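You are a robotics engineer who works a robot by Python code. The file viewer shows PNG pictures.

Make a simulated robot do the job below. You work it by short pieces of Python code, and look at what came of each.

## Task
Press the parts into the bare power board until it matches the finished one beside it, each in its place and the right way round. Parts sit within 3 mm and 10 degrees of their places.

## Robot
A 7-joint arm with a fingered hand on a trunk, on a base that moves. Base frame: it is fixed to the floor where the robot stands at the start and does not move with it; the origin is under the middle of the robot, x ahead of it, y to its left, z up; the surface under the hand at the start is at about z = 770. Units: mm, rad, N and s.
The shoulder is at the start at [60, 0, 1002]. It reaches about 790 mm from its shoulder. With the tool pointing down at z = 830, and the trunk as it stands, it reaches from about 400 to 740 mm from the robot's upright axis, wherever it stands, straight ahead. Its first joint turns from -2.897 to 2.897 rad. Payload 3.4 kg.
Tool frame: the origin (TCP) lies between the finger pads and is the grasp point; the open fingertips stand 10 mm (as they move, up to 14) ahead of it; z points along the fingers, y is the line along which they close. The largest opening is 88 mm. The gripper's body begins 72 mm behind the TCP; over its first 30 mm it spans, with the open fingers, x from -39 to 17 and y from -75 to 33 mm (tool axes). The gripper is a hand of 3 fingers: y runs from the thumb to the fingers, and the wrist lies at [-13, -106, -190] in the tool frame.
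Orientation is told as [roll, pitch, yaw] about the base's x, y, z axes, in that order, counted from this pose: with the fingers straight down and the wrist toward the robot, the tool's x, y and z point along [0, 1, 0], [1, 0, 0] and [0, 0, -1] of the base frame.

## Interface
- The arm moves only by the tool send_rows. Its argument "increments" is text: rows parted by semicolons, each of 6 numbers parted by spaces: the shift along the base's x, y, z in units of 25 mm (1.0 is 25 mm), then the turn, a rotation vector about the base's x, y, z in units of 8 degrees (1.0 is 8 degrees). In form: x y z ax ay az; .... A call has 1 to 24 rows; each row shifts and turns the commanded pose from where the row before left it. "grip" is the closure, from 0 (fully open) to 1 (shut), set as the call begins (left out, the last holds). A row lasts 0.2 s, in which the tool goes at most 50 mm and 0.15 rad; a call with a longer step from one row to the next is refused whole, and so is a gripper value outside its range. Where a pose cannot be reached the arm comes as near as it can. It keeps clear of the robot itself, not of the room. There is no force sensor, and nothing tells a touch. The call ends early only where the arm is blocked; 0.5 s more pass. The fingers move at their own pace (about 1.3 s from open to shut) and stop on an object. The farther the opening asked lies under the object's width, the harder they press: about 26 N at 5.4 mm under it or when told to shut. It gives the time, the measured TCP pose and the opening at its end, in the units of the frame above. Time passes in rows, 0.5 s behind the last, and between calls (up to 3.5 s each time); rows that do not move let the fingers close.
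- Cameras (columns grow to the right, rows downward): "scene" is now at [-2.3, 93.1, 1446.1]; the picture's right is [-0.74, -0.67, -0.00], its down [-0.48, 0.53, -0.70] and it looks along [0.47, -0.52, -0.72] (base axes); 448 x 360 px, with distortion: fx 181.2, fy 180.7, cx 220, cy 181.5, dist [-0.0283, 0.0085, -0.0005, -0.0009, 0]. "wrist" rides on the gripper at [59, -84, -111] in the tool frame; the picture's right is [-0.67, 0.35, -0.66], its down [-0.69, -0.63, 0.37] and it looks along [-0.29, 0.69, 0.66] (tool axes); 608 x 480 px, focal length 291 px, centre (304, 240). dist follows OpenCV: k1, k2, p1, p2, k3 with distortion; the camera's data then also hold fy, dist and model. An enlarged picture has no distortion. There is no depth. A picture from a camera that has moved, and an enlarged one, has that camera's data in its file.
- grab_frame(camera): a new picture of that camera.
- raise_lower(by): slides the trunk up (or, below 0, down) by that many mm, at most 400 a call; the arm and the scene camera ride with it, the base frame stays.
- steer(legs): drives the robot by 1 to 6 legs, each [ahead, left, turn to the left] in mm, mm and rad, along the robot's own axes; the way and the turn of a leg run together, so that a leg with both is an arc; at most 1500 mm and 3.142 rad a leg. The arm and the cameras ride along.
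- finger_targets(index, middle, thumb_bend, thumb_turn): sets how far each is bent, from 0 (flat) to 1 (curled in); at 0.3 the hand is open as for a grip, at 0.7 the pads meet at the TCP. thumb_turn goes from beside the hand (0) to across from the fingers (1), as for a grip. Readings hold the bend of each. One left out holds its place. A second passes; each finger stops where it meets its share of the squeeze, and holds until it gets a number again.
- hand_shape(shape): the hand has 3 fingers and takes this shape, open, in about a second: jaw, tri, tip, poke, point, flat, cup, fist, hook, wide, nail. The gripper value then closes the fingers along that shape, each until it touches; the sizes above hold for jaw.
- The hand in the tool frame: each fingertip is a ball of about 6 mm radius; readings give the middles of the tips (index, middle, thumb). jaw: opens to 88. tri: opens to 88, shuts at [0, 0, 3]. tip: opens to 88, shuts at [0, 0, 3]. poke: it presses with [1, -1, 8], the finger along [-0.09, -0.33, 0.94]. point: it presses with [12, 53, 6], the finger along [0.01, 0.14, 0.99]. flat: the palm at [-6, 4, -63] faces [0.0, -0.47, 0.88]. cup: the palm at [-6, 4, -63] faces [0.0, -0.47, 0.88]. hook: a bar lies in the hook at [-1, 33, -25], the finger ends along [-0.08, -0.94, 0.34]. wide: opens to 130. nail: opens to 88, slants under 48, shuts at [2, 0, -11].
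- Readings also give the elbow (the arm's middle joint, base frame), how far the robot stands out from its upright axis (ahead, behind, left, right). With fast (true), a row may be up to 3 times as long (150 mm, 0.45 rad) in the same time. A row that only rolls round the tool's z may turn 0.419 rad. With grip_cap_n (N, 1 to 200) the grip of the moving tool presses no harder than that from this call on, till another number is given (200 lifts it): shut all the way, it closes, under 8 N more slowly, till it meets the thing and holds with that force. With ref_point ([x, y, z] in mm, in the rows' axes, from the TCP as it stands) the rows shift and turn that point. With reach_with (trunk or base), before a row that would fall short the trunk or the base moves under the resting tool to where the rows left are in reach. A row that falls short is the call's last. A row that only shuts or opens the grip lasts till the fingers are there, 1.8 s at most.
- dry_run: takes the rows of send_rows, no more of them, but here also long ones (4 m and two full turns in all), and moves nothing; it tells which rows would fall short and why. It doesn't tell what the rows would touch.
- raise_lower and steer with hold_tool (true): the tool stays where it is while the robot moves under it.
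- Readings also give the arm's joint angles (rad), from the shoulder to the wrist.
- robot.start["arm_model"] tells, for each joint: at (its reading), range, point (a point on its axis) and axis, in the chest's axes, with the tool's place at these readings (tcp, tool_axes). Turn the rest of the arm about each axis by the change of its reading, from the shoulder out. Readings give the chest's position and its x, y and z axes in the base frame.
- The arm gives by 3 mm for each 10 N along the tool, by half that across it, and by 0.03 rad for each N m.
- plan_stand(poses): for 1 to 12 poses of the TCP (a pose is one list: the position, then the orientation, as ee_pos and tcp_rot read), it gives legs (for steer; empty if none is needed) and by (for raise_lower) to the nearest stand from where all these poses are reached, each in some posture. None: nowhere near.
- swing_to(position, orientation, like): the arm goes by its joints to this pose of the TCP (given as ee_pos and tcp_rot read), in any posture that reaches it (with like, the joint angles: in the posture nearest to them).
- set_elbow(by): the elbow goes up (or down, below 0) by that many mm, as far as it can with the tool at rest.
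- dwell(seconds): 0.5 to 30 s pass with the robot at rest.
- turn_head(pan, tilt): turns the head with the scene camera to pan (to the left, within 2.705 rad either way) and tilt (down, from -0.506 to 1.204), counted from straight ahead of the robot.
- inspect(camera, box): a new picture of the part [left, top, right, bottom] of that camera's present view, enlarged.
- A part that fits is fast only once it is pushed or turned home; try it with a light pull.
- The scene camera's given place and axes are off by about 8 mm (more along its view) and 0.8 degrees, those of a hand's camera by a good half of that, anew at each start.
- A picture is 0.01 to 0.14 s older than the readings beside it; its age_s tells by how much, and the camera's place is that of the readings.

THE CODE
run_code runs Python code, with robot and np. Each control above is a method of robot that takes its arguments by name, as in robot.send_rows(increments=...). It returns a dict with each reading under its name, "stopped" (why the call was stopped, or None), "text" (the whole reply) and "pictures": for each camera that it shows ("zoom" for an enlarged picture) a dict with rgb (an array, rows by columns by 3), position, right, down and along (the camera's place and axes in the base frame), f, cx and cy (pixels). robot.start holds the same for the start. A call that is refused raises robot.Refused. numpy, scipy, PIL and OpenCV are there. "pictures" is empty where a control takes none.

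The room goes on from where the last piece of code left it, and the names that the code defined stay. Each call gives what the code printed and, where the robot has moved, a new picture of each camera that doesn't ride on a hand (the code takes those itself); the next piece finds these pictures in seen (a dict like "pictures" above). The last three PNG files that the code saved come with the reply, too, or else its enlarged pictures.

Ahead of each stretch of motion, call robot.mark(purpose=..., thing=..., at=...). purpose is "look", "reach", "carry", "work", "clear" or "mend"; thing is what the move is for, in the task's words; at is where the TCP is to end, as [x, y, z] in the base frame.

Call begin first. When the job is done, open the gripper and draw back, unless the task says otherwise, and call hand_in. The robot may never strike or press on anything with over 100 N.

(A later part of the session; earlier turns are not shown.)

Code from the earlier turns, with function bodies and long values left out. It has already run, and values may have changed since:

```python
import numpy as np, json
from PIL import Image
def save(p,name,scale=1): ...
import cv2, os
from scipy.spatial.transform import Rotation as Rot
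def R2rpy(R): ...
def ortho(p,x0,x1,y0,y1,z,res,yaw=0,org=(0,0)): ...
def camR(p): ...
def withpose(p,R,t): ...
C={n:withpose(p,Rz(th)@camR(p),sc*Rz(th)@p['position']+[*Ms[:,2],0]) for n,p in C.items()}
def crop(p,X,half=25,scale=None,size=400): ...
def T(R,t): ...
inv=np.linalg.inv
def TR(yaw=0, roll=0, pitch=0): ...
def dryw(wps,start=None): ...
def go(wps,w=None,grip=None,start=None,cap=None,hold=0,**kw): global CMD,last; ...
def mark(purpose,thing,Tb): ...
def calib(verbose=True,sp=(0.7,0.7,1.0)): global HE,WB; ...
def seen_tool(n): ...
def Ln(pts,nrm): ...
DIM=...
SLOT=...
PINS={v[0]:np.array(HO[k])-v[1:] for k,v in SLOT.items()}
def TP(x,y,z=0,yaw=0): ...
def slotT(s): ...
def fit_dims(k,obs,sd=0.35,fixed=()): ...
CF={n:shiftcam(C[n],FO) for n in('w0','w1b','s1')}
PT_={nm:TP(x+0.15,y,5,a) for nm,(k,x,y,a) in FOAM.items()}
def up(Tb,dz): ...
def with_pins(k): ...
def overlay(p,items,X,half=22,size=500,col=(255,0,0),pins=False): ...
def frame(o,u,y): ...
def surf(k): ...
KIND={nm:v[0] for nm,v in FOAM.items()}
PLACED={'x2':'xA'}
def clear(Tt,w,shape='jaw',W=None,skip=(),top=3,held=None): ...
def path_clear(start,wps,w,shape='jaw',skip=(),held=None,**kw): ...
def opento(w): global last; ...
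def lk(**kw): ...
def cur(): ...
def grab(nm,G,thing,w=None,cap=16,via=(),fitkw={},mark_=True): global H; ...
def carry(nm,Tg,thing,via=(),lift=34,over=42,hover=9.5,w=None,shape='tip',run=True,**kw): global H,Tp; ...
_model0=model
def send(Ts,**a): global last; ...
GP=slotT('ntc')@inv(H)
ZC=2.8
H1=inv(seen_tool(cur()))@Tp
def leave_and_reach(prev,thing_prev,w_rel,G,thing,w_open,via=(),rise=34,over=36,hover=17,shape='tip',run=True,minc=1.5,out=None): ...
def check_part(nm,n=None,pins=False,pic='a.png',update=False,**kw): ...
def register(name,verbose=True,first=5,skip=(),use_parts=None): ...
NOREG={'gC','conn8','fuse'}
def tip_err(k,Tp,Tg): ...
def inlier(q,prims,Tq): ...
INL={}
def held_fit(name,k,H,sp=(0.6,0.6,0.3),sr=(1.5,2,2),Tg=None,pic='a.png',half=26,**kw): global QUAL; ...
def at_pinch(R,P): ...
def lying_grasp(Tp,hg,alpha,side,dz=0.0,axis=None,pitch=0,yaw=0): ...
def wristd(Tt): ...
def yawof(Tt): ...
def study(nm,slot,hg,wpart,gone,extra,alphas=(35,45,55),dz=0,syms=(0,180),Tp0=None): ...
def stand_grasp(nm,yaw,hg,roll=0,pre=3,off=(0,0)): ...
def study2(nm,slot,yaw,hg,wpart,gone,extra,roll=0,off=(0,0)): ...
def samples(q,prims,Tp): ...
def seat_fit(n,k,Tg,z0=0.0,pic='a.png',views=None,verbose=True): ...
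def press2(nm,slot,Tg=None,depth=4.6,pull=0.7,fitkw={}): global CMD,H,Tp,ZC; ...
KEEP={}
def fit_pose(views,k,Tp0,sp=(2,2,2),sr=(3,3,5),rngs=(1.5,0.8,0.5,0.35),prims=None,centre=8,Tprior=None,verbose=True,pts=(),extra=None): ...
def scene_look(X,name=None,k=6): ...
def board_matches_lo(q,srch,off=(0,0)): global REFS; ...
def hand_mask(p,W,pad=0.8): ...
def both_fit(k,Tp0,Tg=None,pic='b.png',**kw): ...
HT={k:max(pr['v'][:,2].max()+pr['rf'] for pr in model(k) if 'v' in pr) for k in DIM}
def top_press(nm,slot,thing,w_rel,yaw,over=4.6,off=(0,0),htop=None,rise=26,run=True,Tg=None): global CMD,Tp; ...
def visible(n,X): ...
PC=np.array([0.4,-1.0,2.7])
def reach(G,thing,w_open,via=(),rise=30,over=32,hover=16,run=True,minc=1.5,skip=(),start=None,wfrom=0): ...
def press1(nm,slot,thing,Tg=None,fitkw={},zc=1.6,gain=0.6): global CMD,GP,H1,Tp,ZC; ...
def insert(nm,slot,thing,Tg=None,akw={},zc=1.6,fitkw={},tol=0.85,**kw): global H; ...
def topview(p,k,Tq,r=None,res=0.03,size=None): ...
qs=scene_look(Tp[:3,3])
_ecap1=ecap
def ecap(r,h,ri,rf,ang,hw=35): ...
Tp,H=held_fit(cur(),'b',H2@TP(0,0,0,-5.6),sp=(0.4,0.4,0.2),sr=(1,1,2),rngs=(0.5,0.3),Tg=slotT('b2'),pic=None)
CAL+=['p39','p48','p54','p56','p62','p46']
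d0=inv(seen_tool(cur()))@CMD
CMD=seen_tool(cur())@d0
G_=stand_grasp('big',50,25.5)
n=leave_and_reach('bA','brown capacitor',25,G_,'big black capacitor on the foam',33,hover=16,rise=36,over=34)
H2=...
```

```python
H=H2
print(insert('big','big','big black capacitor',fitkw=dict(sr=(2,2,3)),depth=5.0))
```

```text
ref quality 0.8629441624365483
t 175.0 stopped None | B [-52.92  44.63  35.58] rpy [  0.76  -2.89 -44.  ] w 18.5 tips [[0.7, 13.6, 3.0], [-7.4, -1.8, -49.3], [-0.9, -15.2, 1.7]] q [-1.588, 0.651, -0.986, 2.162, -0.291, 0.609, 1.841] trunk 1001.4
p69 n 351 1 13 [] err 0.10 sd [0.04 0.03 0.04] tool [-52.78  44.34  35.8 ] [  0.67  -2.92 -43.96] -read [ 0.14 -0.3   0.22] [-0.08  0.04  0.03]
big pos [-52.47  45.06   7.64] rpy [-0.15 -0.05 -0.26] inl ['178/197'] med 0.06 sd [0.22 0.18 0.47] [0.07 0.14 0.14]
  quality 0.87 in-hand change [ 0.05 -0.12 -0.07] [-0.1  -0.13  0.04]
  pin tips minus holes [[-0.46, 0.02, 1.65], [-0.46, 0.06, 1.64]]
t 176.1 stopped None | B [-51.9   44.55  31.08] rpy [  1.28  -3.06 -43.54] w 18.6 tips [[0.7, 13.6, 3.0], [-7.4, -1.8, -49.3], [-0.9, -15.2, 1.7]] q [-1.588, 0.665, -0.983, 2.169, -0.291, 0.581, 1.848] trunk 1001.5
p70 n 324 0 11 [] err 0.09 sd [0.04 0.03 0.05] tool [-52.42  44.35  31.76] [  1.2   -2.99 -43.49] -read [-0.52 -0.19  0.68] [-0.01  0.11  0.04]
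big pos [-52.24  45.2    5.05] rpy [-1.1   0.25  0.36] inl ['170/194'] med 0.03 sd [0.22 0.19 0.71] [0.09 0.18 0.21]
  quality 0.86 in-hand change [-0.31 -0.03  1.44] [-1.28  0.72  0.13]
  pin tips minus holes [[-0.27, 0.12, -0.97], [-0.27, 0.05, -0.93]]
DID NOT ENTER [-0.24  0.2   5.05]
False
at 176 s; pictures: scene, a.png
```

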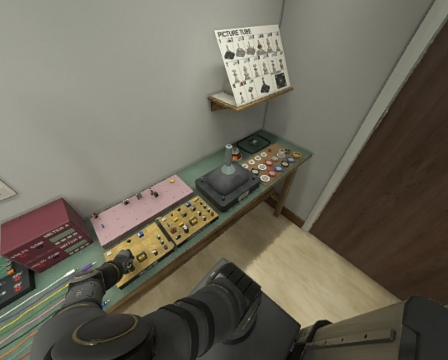

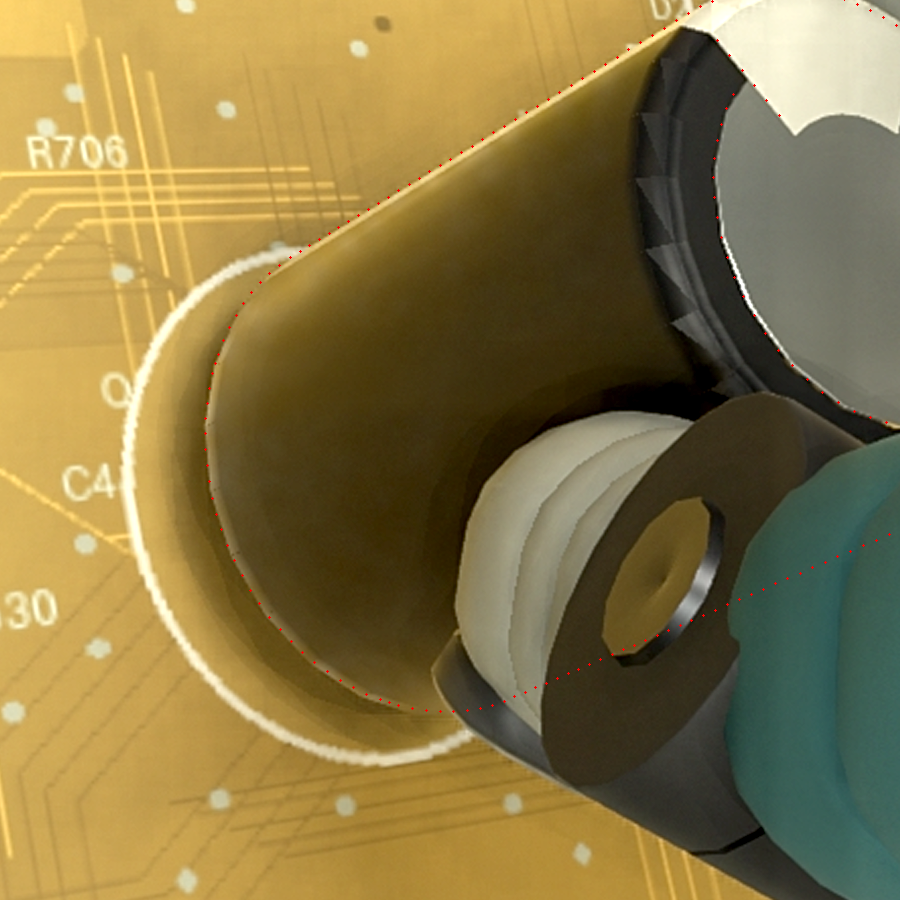

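```python
send([up(GP,z) for z in (ZC,ZC,0.6,-0.5,-1.6)],grip=1.0,grip_cap_n=12); ZC=-1.6; CMD=up(GP,ZC); n=lk(k=2)
Tp,H1=held_fit(n,'big',H1,sp=(0.4,0.4,1.5),sr=(2,2,3),Tg=slotT('big')); print('hand above command',(seen_tool(n)-CMD)[:3,3])
```

```text
t 177.5 stopped None | B [-52.84  44.84  28.98] rpy [  1.22  -3.06 -43.36] w 17.8 tips [[-0.9, 12.9, 2.9], [-6.5, -2.7, -50.0], [-0.9, -15.2, 1.7]] q [-1.581, 0.674, -0.974, 2.169, -0.286, 0.572, 1.852] trunk 1001.4
p71 n 322 0 11 [] err 0.09 sd [0.04 0.03 0.05] tool [-52.37  44.46  28.24] [  1.21  -2.94 -43.45] -read [ 0.47 -0.38 -0.74] [ 0.08  0.09 -0.09]
big pos [-52.06  45.29   1.61] rpy [-1.73 -1.01  0.19] inl ['170/193'] med 0.04 sd [0.24 0.22 0.71] [0.1  0.19 0.23]
  quality 0.85 in-hand change [ 0.13 -0.04  0.08] [-0.68 -1.28 -0.25]
  pin tips minus holes [[0.04, 0.12, -4.3], [0.04, 0.09, -4.48]]
hand above command [0.12 0.2  1.69]
at 177 s; pictures: scene, a.png
```

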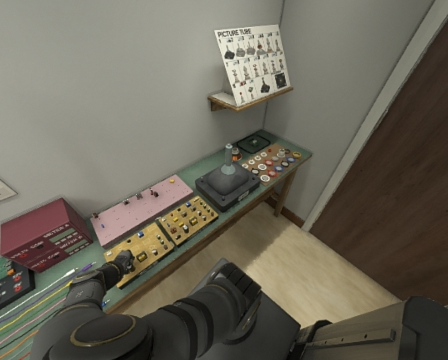

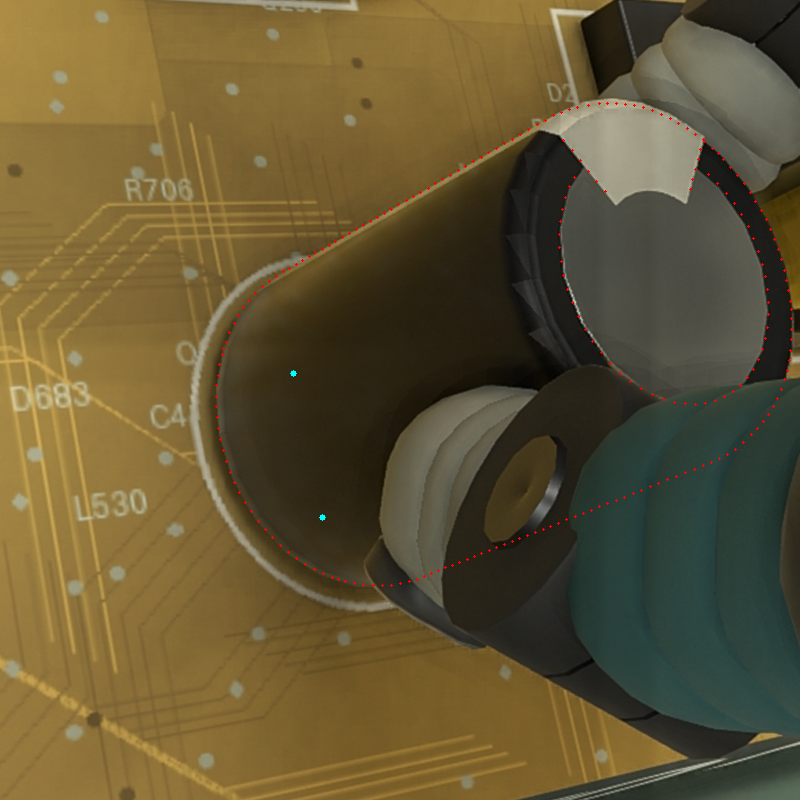

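```python
print(press2('big','big',depth=6.0,pull=-0.2))
```

```text
t 179.1 stopped None | B [-52.51  44.58  28.48] rpy [  1.28  -2.95 -43.54] w 17.3 tips [[-0.9, 12.9, 2.9], [-6.5, -2.7, -50.0], [-0.9, -15.2, 1.7]] q [-1.578, 0.675, -0.974, 2.169, -0.284, 0.572, 1.85] trunk 1001.2
p72 n 323 0 11 [] err 0.09 sd [0.04 0.03 0.04] tool [-52.    44.23  27.6 ] [  1.19  -2.91 -43.47] -read [ 0.5  -0.35 -0.88] [-0.04  0.09  0.06]
SEAT big [0.11 0.07 0.55] [-0.82 -0.47  0.3 ] quality 0.83
hand below command 0.35
True
at 179 s; pictures: scene, a.png
```

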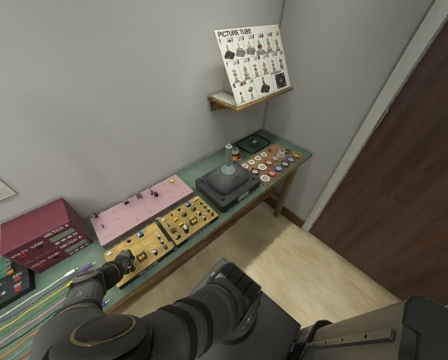

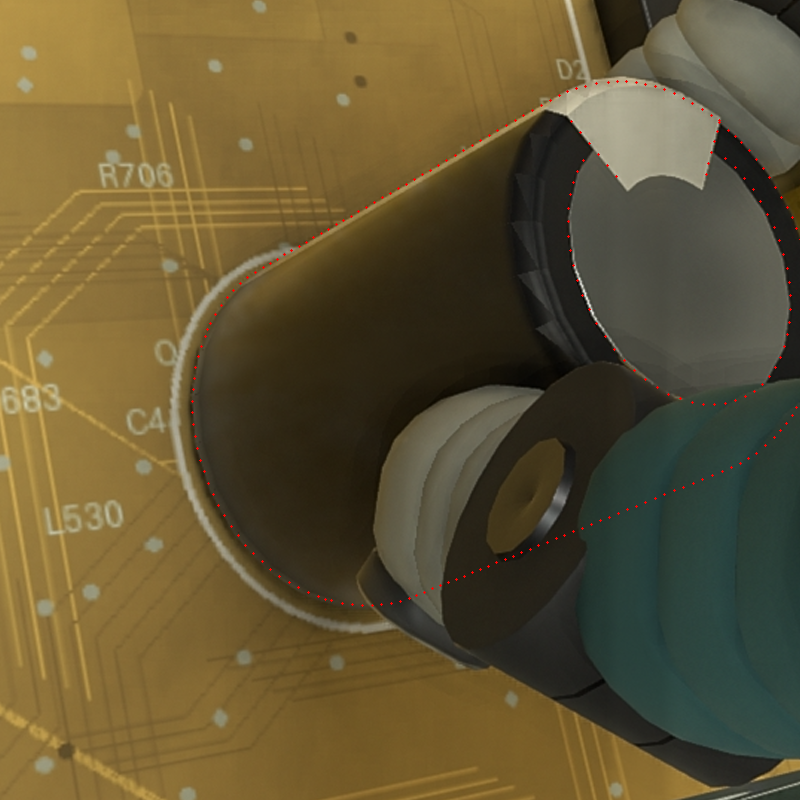

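```python
Tc0=PT_['choke']
G1=lying_grasp(Tc0,10.5,-27,'up'); print(yawof(G1),wristd(G1),np.degrees(R2rpy(G1[:3,:3])),clear(G1,27,'tip',skip=('choke',)))
Tc1=frame([163,-125,17],[0,-1,0],[0,0,1]); G2=Tc1@inv(Tc0)@G1; print(yawof(G2),wristd(G2),np.degrees(R2rpy(G2[:3,:3])),clear(G2,27,'tip',skip=('choke',)))
G3=lying_grasp(Tc1,12,47,'up'); print(yawof(G3),wristd(G3),np.degrees(R2rpy(G3[:3,:3])),clear(G3,27,'tip',skip=('choke',)))
for sy in(0,180):
    G4=slotT('choke')@TP(0,0,0,sy)@inv(Tc1)@G3; print(sy,yawof(G4),wristd(G4),np.degrees(R2rpy(G4[:3,:3])),clear(G4,24,'tip',skip=('choke',)))
print(dryw([up(CMD,40),T(TR(20,-10),[100,-80,90]),up(G1,30),G1,up(G1,12),up(G2,12),G2,G3,up(G3,40)],start=CMD))
```

```text
97 547 [-27.     0.    97.41] [(5.3, 'foam', 'tdist'), (14.4, 'fuse', 'itip'), (29.4, 'bridge', 'tdist')]
0 438 [-27.09  -0.04  -0.  ] [(5.3, 'foam', 'tdist'), (39.4, 'hsB', 'iprox'), (40.3, 'bench', 'tdist')]
0 469 [47.  0.  0.] [(4.8, 'foam', 'tdist'), (27.5, 'fuse', 'mcurl'), (39.8, 'bench', 'tdist')]
0 0 424 [-43.   0.   0.] [(5.3, 'board', 'tdist'), (24.9, 'xA', 'itip'), (26.0, 'big', 'tdist')]
180 180 474 [-43.   0. 180.] [(-0.9, 'big', 'iprox'), (5.3, 'board', 'tdist'), (19.5, 'xA', 'tprox')]
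every row is in reach
at 179 s; pictures: scene
```

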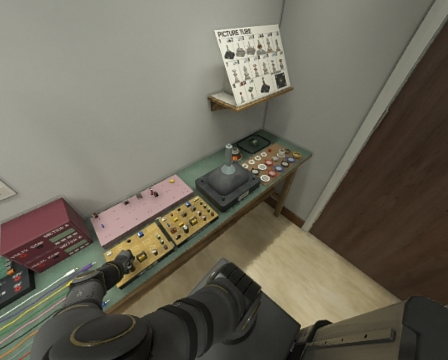

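```python
n=leave_and_reach('big','big black capacitor',30,G1,'choke lying on the foam',28,hover=18,rise=38,over=36,via=[T(TR(20,-10),[100,-80,90])])
if n:
    NOREG.add('choke'); Tq=check_part('choke',pic='c.png',pins=True,update=True); KEEP[n]=dict(C[n])
    save(crop(C[n],[230,-170,10],25,size=700),'b.png')
```

```text
release [(7.6, 'trafo', 'idist'), (15.5, 'xA', 'itip'), (46.9, 'bench', 'tdist')] path [(9.5, 'choke', 'tdist'), (11.0, 'trafo', 'itip'), (22.2, 'xA', 'itip'), (23.3, 'foam', 'tdist')] every row is in reach
t 180.5 stopped None | B [-51.54  44.89  27.38] rpy [  1.28  -2.95 -43.54] w 30.4 tips [[-0.3, 21.4, 2.7], [-7.2, -2.5, -41.1], [0.1, -22.1, 1.8]] q [-1.578, 0.677, -0.972, 2.168, -0.284, 0.572, 1.85] trunk 1001.4
t 186.4 stopped None | B [ 205.16 -181.41   38.13] rpy [-26.73   0.35  97.3 ] w 30.3 tips [[-0.3, 21.4, 2.7], [-7.0, -3.3, -40.4], [0.1, -22.1, 1.8]] q [0.876, 1.461, 1.265, 0.864, -0.529, 1.127, -2.028] trunk 1002.2
p73 n 0 0 21 ['choke'] err 0.06 sd [0.07 0.04 0.07] tool [ 206.41 -180.68   36.7 ] [-26.72   0.24  97.32] -read [ 1.25  0.74 -1.43] [0.11 0.02 0.02]
choke pos [ 196.63 -182.96   16.95] rpy [90.84  0.29 98.28] inl ['234/310'] med 0.06 sd [0.33 0.32 0.32] [0.15 0.15 0.17]
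at 186 s; pictures: scene, c.png, b.png
```

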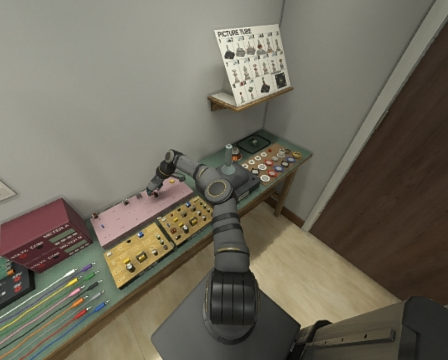

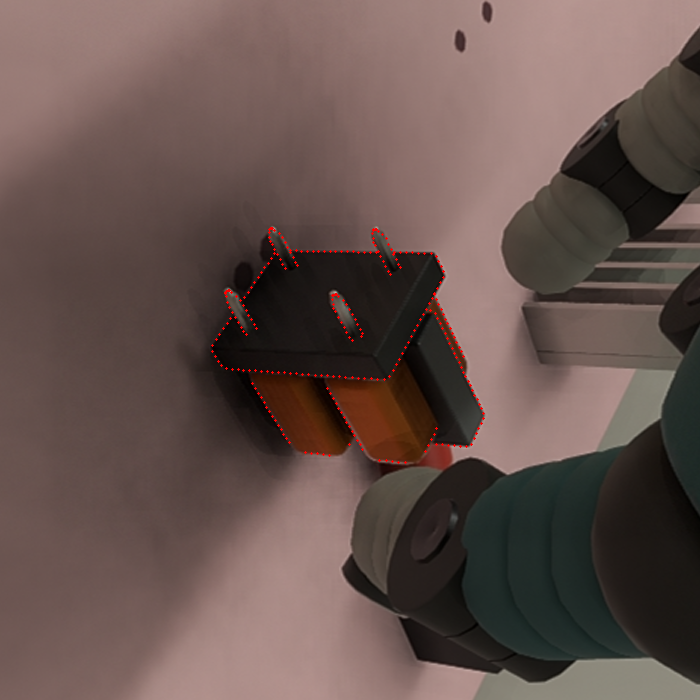

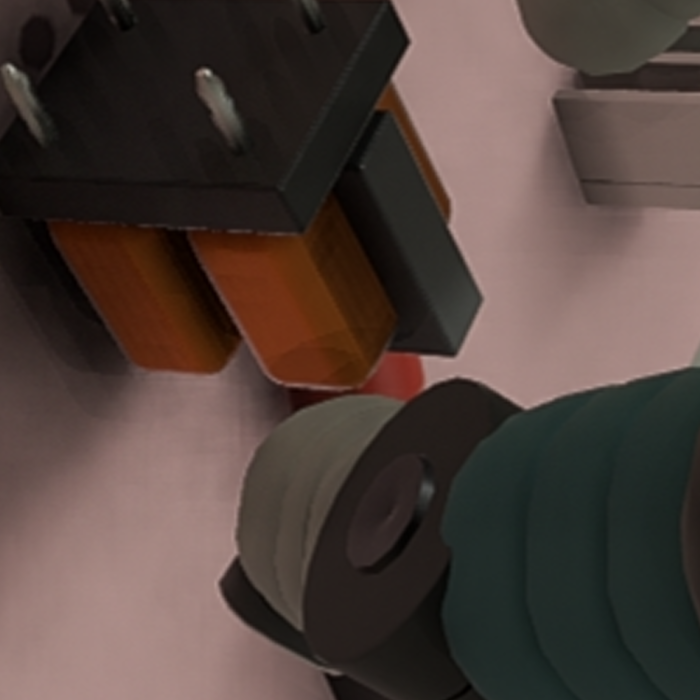

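```python
PT_['choke']=Tc0
grab('choke',G1,'choke lying on the foam',cap=8,fitkw=dict(sp=(1.2,0.4,1),sr=(4,5,4),prims=with_pins('choke')))
S_=seen_tool(cur()); G2=Tc1@inv(H); wps=[up(S_,14),up(G2,14),up(G2,2.5)]
pc=path_clear(up(S_,3),wps,19,'tip',skip=('choke',),held=('choke',H),blend=8); dr=dryw(wps,start=S_); print(pc,dr)
if 'every' in dr and pc[0][0]>1:
    mark('carry','choke (turned on the foam for a new grasp)',G2); go(wps,start=S_,blend=8); n=lk()
    Tp,H2=held_fit(n,'choke',H,sp=(0.8,0.5,0.8),sr=(4,4,4),prims=with_pins('choke')); print(Tp)
```

```text
t 187.3 stopped None | B [ 206.4  -180.77   19.93] rpy [-27.13  -0.22  97.24] w 30.3 tips [[-0.3, 21.4, 2.7], [-7.0, -3.3, -40.4], [0.1, -22.1, 1.8]] q [0.88, 1.494, 1.257, 0.862, -0.529, 1.105, -2.056] trunk 1002.2
t 188.8 stopped None | B [ 206.31 -180.78   19.73] rpy [-27.13  -0.11  97.24] w 12.3 tips [[-0.6, 9.8, 2.2], [-6.7, -2.9, -43.3], [0.4, -13.5, 2.1]] q [0.88, 1.494, 1.257, 0.862, -0.529, 1.105, -2.056] trunk 1002.2
p74 n 0 0 20 [] err 0.12 sd [0.06 0.04 0.06] tool [ 205.87 -181.24   19.29] [-27.08  -0.13  97.3 ] -read [-0.44 -0.47 -0.43] [0.02 0.06 0.06]
choke pos [ 196.38 -184.06   17.15] rpy [90.72 -0.04 98.89] inl ['185/243'] med 0.08 sd [0.38 0.52 0.37] [0.29 0.22 0.29]
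  part in tool [ 9.68 -1.59 -2.54] u [-0.88  0.03  0.47] y [-0.47  0.   -0.88]
[(2.6, 'foam', 'held'), (9.4, 'fuse', 'held'), (22.4, 'bridge', 'held'), (35.7, 'hsB', 'imid')] every row is in reach
t 193.0 stopped None | B [ 164.46 -133.17   23.3 ] rpy [-27.68  -0.32  -1.25] w 11.2 tips [[0.2, 10.9, 2.8], [-6.9, -2.8, -49.1], [0.4, -13.5, 2.1]] q [-0.698, 0.995, -0.88, 1.641, 0.307, 0.22, 0.002] trunk 1001.8
p75 n 0 0 21 [] err 0.08 sd [0.08 0.04 0.1 ] tool [ 164.16 -133.51   22.48] [-27.61  -0.28  -1.29] -read [-0.3  -0.34 -0.82] [ 0.07  0.03 -0.04]
choke pos [ 162.91 -123.42   19.22] rpy [89.63  0.05 -0.14] inl ['198/252'] med 0.07 sd [0.35 0.45 0.33] [0.27 0.2  0.26]
p75 inl 0.76 pos [ 163.19 -123.73   19.  ] rpy [89.83  0.15  0.14] change [ 0.39 -1.24  0.01] [-0.36 -0.16 -0.32]
  quality 0.73 in-hand change [ 0.11 -1.03 -0.3 ] [-0.56 -0.44 -0.22]
[[   1.      0.     -0.    162.91]
 [  -0.      0.01   -1.   -123.42]
 [  -0.      1.      0.01   19.22]
 [   0.      0.      0.      1.  ]]
at 193 s; pictures: scene, b.png, a.png
```

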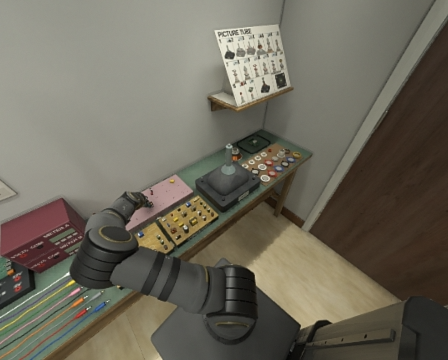

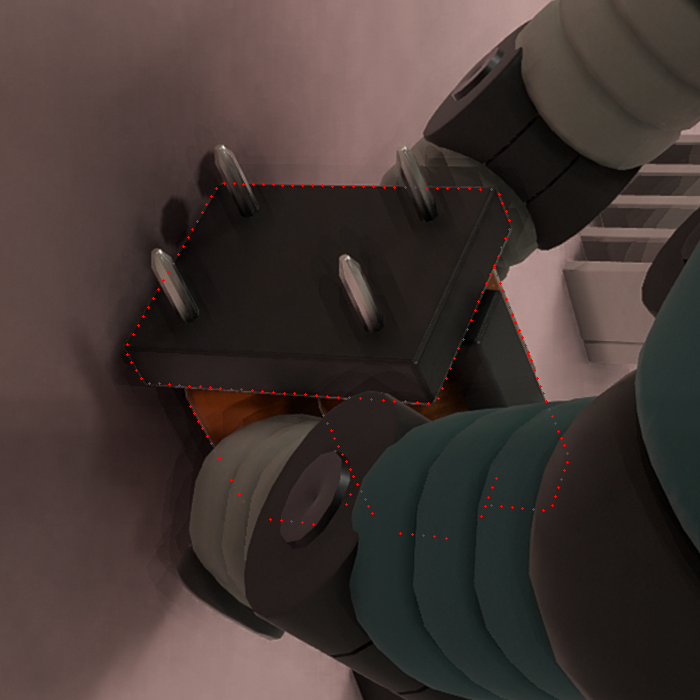

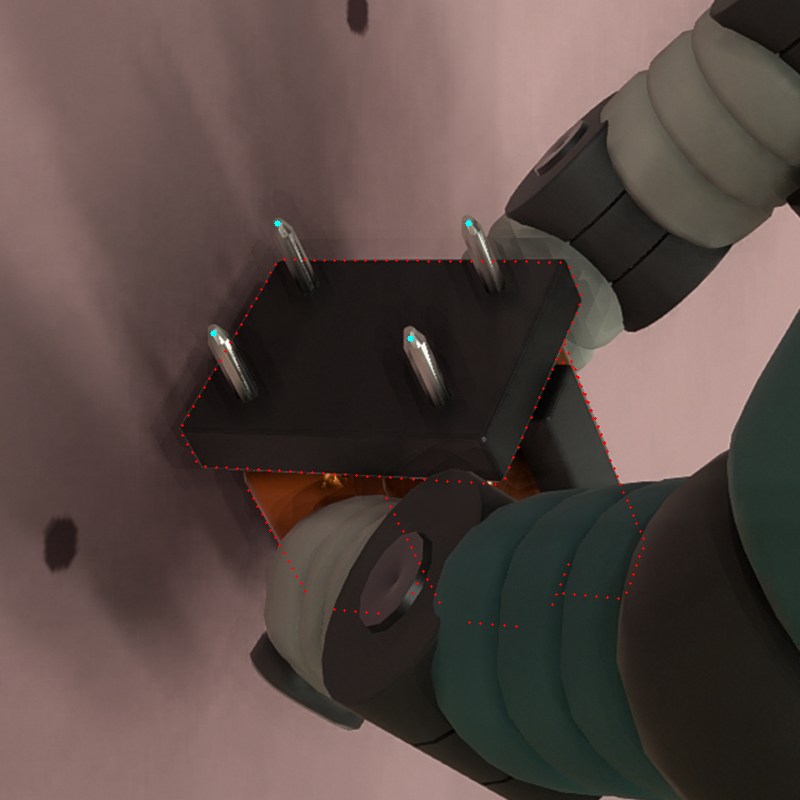

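```python
S_=seen_tool(cur()); Gd=up(S_,-2.7)
send([S_,up(S_,-1.4),Gd]); mark('reach','choke (new leaning grasp)',G3); opento(28)
Tc1=Tp.copy(); Tc1[2,3]=17; PT_['choke']=Tc1
G3=lying_grasp(Tc1,12,47,'up'); S_=up(Gd,0.4)
Pc=(Tc1@[0,0,11,1])[:3]; mid=[at_pinch(Rot.from_rotvec(s*Rot.from_matrix(G3[:3,:3]@S_[:3,:3].T).as_rotvec()).as_matrix()@S_[:3,:3],Pc+[0,0,1.5]) for s in(0.33,0.66)]
print(path_clear(S_,mid+[G3],28,'tip',blend=5),dryw(mid+[G3],start=S_))
go(mid+[G3],start=S_,blend=5); n=lk()
Tq=fit_pose([C[n+'z']],'choke',Tc1,sp=(1.5,0.3,1.5),sr=(2,8,2),prims=with_pins('choke')); PT_['choke']=Tq
save(overlay(C[n+'z'],[('choke',Tq)],(Tq@[0,0,8,1])[:3],half=28,size=800,pins=True),'a.png'); print(inv(seen_tool(n))@Tq@[0,0,12,1])
```

```text
t 193.8 stopped None | B [ 164.51 -135.38   20.6 ] rpy [-27.68  -0.32  -1.25] w 11.2 tips [[0.2, 10.9, 2.8], [-6.9, -2.8, -49.1], [0.4, -13.5, 2.1]] q [-0.693, 1.0, -0.874, 1.639, 0.307, 0.213, 0.002] trunk 1001.8
t 195.4 stopped None | B [ 163.88 -135.15   19.3 ] rpy [-27.68  -0.2   -1.25] w 26.0 tips [[0.0, 19.8, 4.4], [-7.0, -3.4, -40.5], [0.2, -21.2, 3.1]] q [-0.691, 1.002, -0.874, 1.639, 0.309, 0.213, 0.002] trunk 1001.8
[(4.6, 'choke', 'tdist'), (4.9, 'foam', 'tdist'), (27.7, 'fuse', 'mcurl'), (39.2, 'hsB', 'iprox')] every row is in reach
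t 199.0 stopped None | B [ 162.97 -139.48   18.6 ] rpy [46.81 -0.03 -0.11] w 26.0 tips [[0.0, 19.8, 4.4], [-7.1, -3.2, -38.7], [0.2, -21.2, 3.1]] q [1.03, 1.182, 0.801, 1.473, 0.565, 0.466, -0.824] trunk 1001.3
p76 n 7 0 22 ['mov'] err 0.24 sd [0.07 0.07 0.04] tool [ 164.26 -139.08   16.78] [46.86 -0.02 -0.15] -read [ 1.28  0.41 -1.82] [ 0.05  0.01 -0.04]
choke pos [ 163.27 -123.58   17.  ] rpy [89.79  0.78 -1.18] inl ['111/243'] med 0.03 sd [0.56 0.59 0.58] [0.22 0.24 0.12]
[ 2.58 -1.24  2.38  1.  ]
at 199 s; pictures: scene, a.png
```

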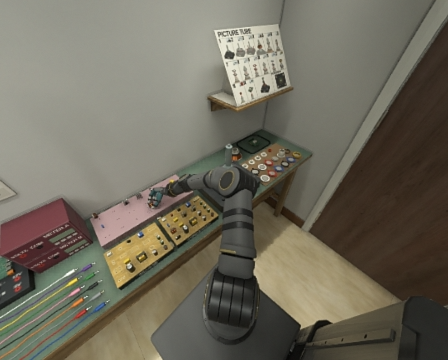

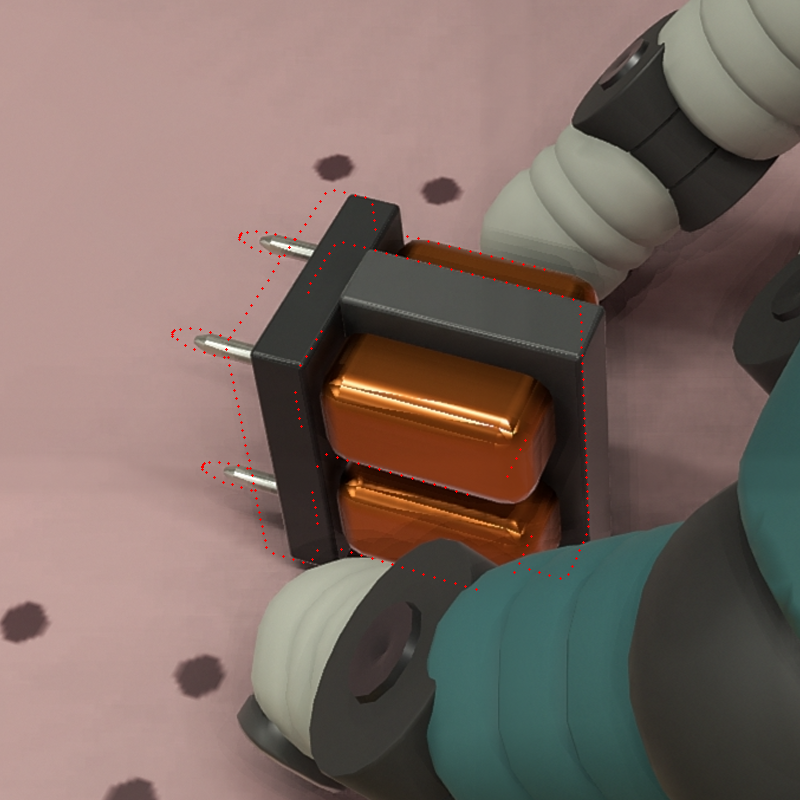

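```python
n=cur()
Tq=fit_pose([C[n+'z']],'choke',T(np.eye(3),[0,-1.6,0])@Tq,sp=(1.5,0.2,1.5),sr=(1,8,1),prims=with_pins('choke'),rngs=(0.8,0.5,0.3))
DIM['choke']=fit_dims('choke',[(C[n+'z'],Tq),(KEEP['p73'],Tc0),(KEEP['p37'],Tc0),(CF['w1b'],slotT('choke')),(CF['w0'],slotT('choke'))],sd=0.3)
Tq=fit_pose([C[n+'z']],'choke',Tq,sp=(1.5,0.15,1.5),sr=(1,8,1),prims=with_pins('choke'),rngs=(0.5,0.3)); PT_['choke']=Tq
save(overlay(C[n+'z'],[('choke',Tq)],(Tq@[0,0,8,1])[:3],half=28,size=800,pins=True),'c.png'); e=inv(seen_tool(n))@Tq; print(e@[0,0,12,1], inv(Tq)@seen_tool(n)@[*PC,1])
```

```text
choke pos [ 163.35 -125.37   16.96] rpy [89.7   0.3  -1.27] inl ['196/233'] med 0.04 sd [0.4  0.39 0.37] [0.15 0.17 0.11]
choke [ 7.9  10.91  3.65  2.42 11.9  20.71  7.92  1.21  9.06 18.69] was [ 7.88 10.92  3.39  2.37 11.94 20.92  7.92  1.21  9.1  18.56]
choke pos [ 163.31 -125.39   17.05] rpy [89.89  0.13 -1.19] inl ['205/234'] med 0.05 sd [0.39 0.37 0.36] [0.12 0.13 0.09]
[ 1.36 -1.21  1.03  1.  ] [ 0.2  -1.84 11.43  1.  ]
at 199 s; pictures: c.png
```

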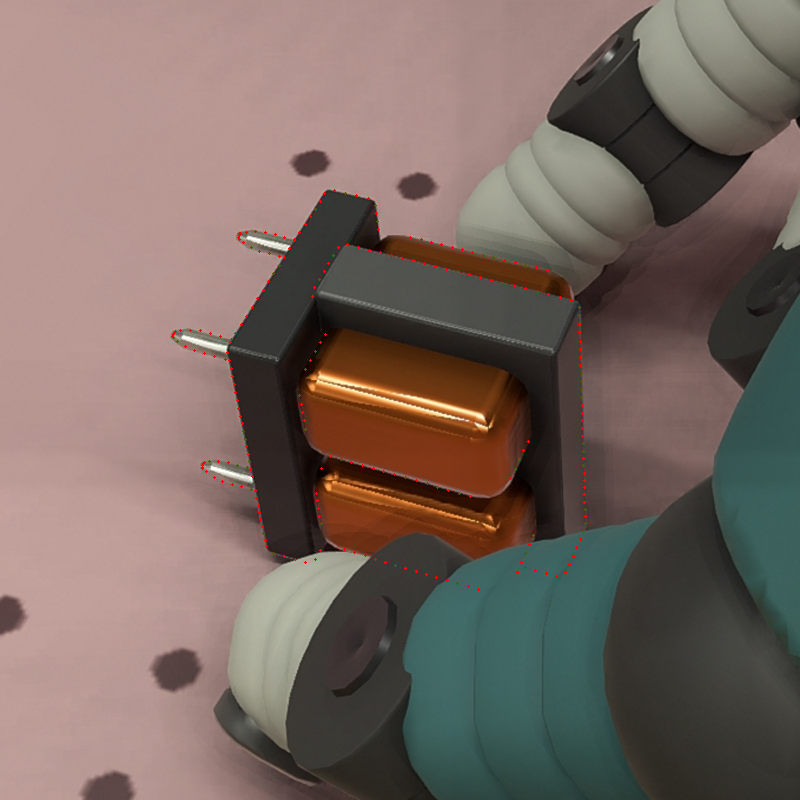

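```python
import inspect as _ins
np.set_printoptions(precision=2,suppress=True,linewidth=170)
for k,v in PT_.items(): print(k,KIND[k],v[:3,3],'u',v[:3,2],'x',v[:3,0])
print(DIM); print({k:v.tolist() for k,v in PINS.items()}); print(SLOT); print(HT); print(PLACED, NOREG, INL)
print(cur(), seen_tool(cur())); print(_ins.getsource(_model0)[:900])
save(C[cur()],'a.png')
```

```text
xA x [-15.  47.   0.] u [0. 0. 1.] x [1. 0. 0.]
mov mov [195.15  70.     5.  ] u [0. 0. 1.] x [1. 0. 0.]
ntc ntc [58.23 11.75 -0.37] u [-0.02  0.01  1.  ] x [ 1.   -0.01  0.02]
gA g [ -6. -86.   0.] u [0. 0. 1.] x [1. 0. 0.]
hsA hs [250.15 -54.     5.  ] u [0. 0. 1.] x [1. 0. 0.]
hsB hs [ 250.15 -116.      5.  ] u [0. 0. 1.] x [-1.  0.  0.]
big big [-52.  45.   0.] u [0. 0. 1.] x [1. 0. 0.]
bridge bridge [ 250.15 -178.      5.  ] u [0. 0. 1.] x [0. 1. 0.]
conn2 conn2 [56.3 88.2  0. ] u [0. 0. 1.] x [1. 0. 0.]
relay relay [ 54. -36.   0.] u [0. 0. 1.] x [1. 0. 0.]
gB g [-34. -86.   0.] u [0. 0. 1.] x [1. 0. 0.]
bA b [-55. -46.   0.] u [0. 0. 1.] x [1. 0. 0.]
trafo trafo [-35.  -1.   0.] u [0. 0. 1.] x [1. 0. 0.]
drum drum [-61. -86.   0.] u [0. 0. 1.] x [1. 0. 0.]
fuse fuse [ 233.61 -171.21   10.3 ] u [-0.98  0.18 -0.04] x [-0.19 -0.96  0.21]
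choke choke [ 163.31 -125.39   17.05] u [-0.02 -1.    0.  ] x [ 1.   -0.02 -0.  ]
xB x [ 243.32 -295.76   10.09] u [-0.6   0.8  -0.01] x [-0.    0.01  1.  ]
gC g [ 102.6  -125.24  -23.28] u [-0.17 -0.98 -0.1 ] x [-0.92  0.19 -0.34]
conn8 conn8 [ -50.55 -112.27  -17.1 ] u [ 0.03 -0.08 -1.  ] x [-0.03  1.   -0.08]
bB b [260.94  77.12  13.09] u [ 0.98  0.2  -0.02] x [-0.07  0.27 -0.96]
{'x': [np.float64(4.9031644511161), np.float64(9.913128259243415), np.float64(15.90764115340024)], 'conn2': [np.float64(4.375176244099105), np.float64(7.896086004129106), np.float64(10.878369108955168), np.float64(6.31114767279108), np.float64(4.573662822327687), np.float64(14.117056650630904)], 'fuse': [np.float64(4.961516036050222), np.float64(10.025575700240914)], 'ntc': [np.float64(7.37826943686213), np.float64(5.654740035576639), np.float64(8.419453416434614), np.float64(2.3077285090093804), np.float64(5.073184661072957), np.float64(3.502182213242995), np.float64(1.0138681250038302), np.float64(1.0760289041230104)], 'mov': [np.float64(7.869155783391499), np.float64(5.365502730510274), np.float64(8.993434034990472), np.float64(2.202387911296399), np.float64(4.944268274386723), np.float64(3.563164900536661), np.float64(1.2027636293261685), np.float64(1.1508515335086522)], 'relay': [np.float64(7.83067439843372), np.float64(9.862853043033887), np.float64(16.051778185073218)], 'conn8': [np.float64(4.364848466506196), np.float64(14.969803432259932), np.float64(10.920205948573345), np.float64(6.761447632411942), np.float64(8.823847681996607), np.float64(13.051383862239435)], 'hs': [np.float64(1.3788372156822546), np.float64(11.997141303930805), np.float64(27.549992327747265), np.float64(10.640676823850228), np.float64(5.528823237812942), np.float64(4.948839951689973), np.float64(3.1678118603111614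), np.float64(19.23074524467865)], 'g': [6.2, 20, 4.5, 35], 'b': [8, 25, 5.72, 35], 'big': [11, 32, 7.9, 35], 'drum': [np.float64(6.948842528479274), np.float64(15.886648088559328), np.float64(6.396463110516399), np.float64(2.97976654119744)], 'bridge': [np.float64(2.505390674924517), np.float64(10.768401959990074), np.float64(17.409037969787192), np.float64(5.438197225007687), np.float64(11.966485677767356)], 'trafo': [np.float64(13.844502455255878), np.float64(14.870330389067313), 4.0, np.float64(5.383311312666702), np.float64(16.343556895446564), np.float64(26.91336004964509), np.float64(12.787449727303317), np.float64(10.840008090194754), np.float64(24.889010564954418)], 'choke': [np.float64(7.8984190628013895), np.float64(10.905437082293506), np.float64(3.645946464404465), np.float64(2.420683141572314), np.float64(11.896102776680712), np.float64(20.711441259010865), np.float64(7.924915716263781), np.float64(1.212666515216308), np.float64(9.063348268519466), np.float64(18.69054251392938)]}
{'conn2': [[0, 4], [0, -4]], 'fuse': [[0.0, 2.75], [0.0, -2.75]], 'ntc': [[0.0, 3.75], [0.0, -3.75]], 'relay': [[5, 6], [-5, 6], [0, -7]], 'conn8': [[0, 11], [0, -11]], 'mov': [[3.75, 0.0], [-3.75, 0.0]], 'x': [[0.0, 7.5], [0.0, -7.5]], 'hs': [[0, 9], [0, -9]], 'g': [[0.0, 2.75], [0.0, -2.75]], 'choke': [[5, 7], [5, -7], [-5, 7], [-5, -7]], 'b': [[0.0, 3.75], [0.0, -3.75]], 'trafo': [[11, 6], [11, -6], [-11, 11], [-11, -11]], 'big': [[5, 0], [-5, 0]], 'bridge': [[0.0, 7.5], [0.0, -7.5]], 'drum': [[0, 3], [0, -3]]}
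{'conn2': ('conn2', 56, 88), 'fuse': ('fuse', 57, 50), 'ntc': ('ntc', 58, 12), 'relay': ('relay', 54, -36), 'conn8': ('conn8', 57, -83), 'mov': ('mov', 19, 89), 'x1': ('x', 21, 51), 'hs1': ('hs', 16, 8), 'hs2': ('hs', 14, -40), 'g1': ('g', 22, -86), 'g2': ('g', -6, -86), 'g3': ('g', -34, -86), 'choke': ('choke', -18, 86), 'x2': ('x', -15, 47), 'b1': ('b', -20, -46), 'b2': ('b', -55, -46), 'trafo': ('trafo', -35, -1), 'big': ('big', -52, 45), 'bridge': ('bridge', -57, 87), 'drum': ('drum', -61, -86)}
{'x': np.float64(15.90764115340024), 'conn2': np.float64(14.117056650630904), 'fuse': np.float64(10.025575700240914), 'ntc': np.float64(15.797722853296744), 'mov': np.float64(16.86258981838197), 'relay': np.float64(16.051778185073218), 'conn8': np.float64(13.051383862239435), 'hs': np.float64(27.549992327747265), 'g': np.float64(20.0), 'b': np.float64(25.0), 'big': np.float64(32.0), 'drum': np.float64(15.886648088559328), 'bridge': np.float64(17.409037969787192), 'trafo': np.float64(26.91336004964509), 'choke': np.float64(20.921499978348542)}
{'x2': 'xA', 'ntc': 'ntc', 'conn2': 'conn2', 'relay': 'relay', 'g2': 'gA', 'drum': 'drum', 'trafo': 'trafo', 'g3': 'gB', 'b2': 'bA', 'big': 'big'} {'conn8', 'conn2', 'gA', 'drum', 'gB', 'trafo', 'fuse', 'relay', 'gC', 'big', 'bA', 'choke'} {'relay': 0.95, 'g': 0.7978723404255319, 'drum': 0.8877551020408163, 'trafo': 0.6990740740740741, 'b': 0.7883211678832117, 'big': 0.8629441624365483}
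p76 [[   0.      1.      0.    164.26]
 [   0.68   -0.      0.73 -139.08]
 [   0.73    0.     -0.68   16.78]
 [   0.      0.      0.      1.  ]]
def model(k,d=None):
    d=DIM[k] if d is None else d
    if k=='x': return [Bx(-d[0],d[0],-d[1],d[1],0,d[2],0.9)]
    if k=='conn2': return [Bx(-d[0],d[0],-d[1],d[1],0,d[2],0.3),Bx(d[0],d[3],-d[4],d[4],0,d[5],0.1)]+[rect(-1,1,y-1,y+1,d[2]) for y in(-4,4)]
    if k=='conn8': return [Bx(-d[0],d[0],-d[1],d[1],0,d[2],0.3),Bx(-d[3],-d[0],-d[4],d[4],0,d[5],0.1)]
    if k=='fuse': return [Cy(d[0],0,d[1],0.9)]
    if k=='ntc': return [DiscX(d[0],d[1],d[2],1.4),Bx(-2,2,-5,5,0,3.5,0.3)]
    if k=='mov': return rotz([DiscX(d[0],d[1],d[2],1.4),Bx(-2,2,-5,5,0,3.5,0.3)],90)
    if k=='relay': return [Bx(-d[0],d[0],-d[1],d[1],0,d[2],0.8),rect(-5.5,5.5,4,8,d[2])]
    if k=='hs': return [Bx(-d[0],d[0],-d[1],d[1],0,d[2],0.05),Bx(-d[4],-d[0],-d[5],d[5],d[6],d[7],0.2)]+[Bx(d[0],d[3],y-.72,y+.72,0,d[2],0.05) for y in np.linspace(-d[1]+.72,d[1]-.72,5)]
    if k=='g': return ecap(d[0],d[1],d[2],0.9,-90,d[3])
at 199 s; pictures: a.png
```

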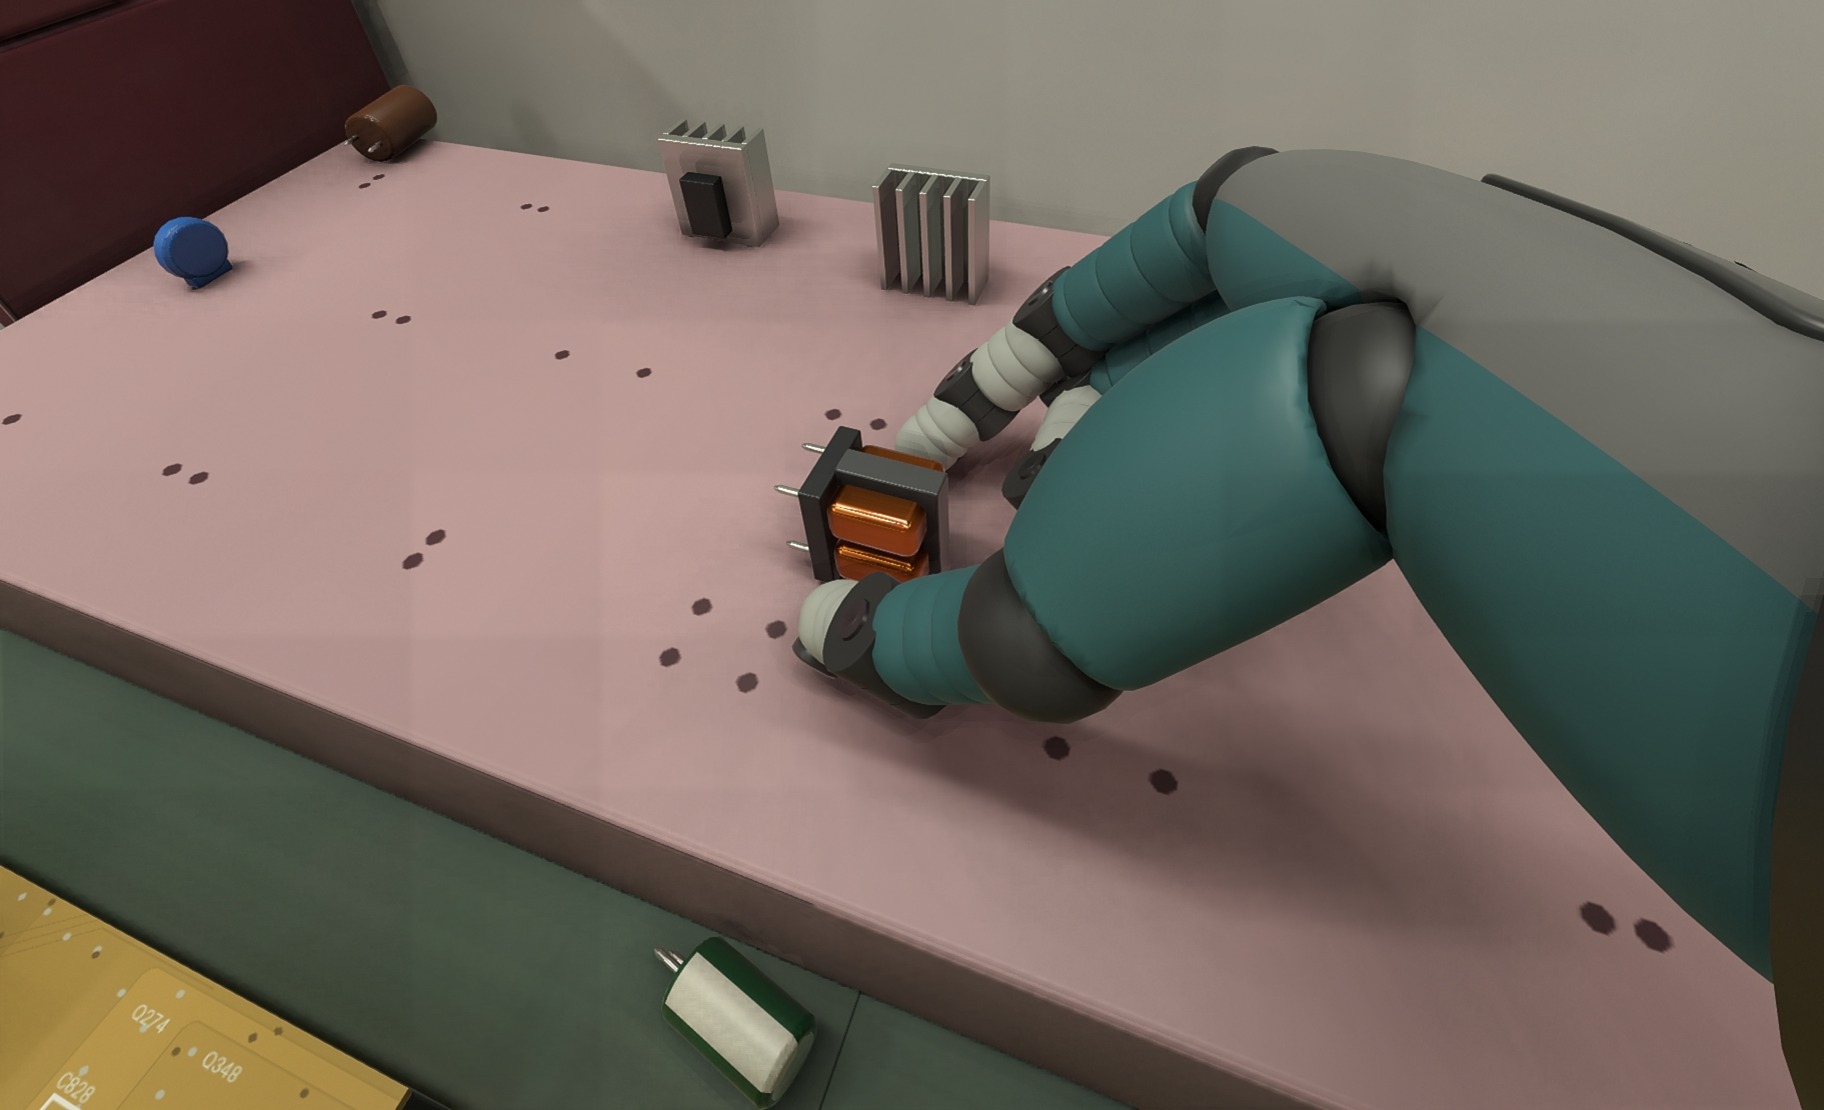

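```python
G=lying_grasp(PT_['choke'],12.5,47,'up'); print(G[:3,3], seen_tool(cur())[:3,3])
Tp=grab('choke',G,'choke',cap=8,fitkw=dict(sp=(1.2,0.3,1),sr=(4,5,4),prims=with_pins('choke')))
print('pinch in part',(inv(H)@np.r_[PC,1])[:3])
H2=carry('choke',slotT('choke'),'choke',run=False)
```

```text
[ 164.   -140.16   18.62] [ 164.26 -139.08   16.78]
t 200.0 stopped None | B [ 163.44 -140.03   20.5 ] rpy [47.04 -0.03 -0.91] w 26.0 tips [[0.0, 19.8, 4.4], [-7.1, -3.2, -38.7], [0.2, -21.2, 3.1]] q [1.04, 1.173, 0.81, 1.492, 0.574, 0.449, -0.824] trunk 1001.3
t 201.3 stopped None | B [ 163.53 -139.92   20.4 ] rpy [46.92  0.03 -0.91] w 9.6 tips [[0.2, 8.9, 4.2], [-6.5, -2.9, -43.4], [-0.4, -14.0, 3.1]] q [1.04, 1.173, 0.81, 1.492, 0.574, 0.449, -0.824] trunk 1001.3
p77 n 5 0 22 ['mov'] err 0.17 sd [0.08 0.07 0.04] tool [ 163.81 -139.46   18.94] [46.9  -0.   -0.96] -read [ 0.28  0.46 -1.46] [-0.02 -0.03 -0.06]
choke pos [ 161.83 -125.61   17.02] rpy [89.6   0.06  0.12] inl ['173/204'] med 0.05 sd [0.45 0.42 0.42] [0.21 0.24 0.14]
  part in tool [ 8.04 -2.21 11.4 ] u [-0.68  0.02 -0.73] y [ 0.73  0.   -0.68]
pinch in part [ 0.99  0.29 11.59]
clear [(3.5, 'board', 'held'), (12.6, 'foam', 'held'), (17.1, 'xA', 'held'), (19.8, 'ntc', 'held')]
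every row is in reach
NOT RUN
at 201 s; pictures: scene, b.png
```

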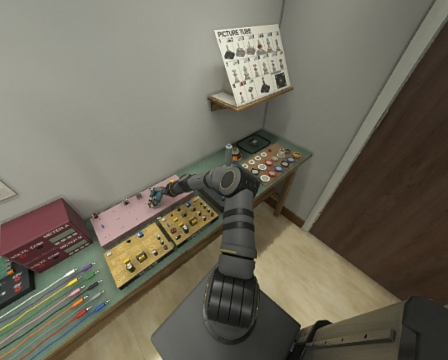

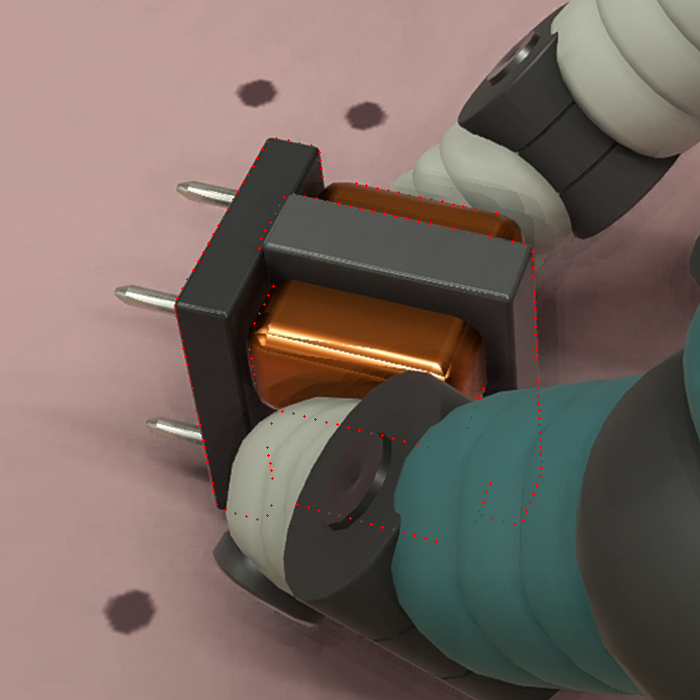

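```python
H2=carry('choke',slotT('choke'),'choke',sp=(0.6,0.6,0.6),sr=(4,3,3),prims=with_pins('choke'))
Tq,H3=both_fit('choke',Tp,Tg=slotT('choke'))
```

```text
clear [(3.5, 'board', 'held'), (12.6, 'foam', 'held'), (17.1, 'xA', 'held'), (19.8, 'ntc', 'held')]
every row is in reach
t 205.9 stopped None | B [-16.36  88.02  24.49] rpy [-42.4   -1.    -0.22] w 8.9 tips [[1.1, 10.7, 4.0], [-6.4, -1.9, -48.8], [1.3, -12.9, 2.4]] q [-1.717, 1.4, -1.262, 1.738, 0.417, 0.817, 0.476] trunk 1002.4
p78 n 150 0 2 [] err 0.11 sd [0.03 0.03 0.04] tool [-16.    89.14  23.74] [-42.55  -1.15  -0.25] -read [ 0.36  1.12 -0.75] [-0.14 -0.15 -0.03]
choke pos [-18.14  87.49   8.83] rpy [ 0.72 -0.05 -0.7 ] inl ['184/201'] med 0.03 sd [0.42 0.4  0.42] [0.22 0.26 0.13]
  quality 0.90 in-hand change [-0.2   0.12 -1.03] [ 0.56  0.01 -0.4 ]
  pin tips minus holes [[-0.04, 1.5, 2.92], [-0.22, 1.5, 2.75], [-0.04, 1.62, 2.92], [-0.21, 1.62, 2.74]]
scene matches 101 err 0.046455159026875116
choke pos [-17.93  87.24   8.68] rpy [ 0.89  0.16 -0.72] inl ['181/200', '76/170'] med 0.07 sd [0.38 0.36 0.4 ] [0.1  0.12 0.07]
  pin tips minus holes [[0.14, 1.27, 2.78], [-0.03, 1.27, 2.56], [0.14, 1.39, 2.81], [-0.03, 1.39, 2.59]]
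at 206 s; pictures: scene, a.png, b.png
```

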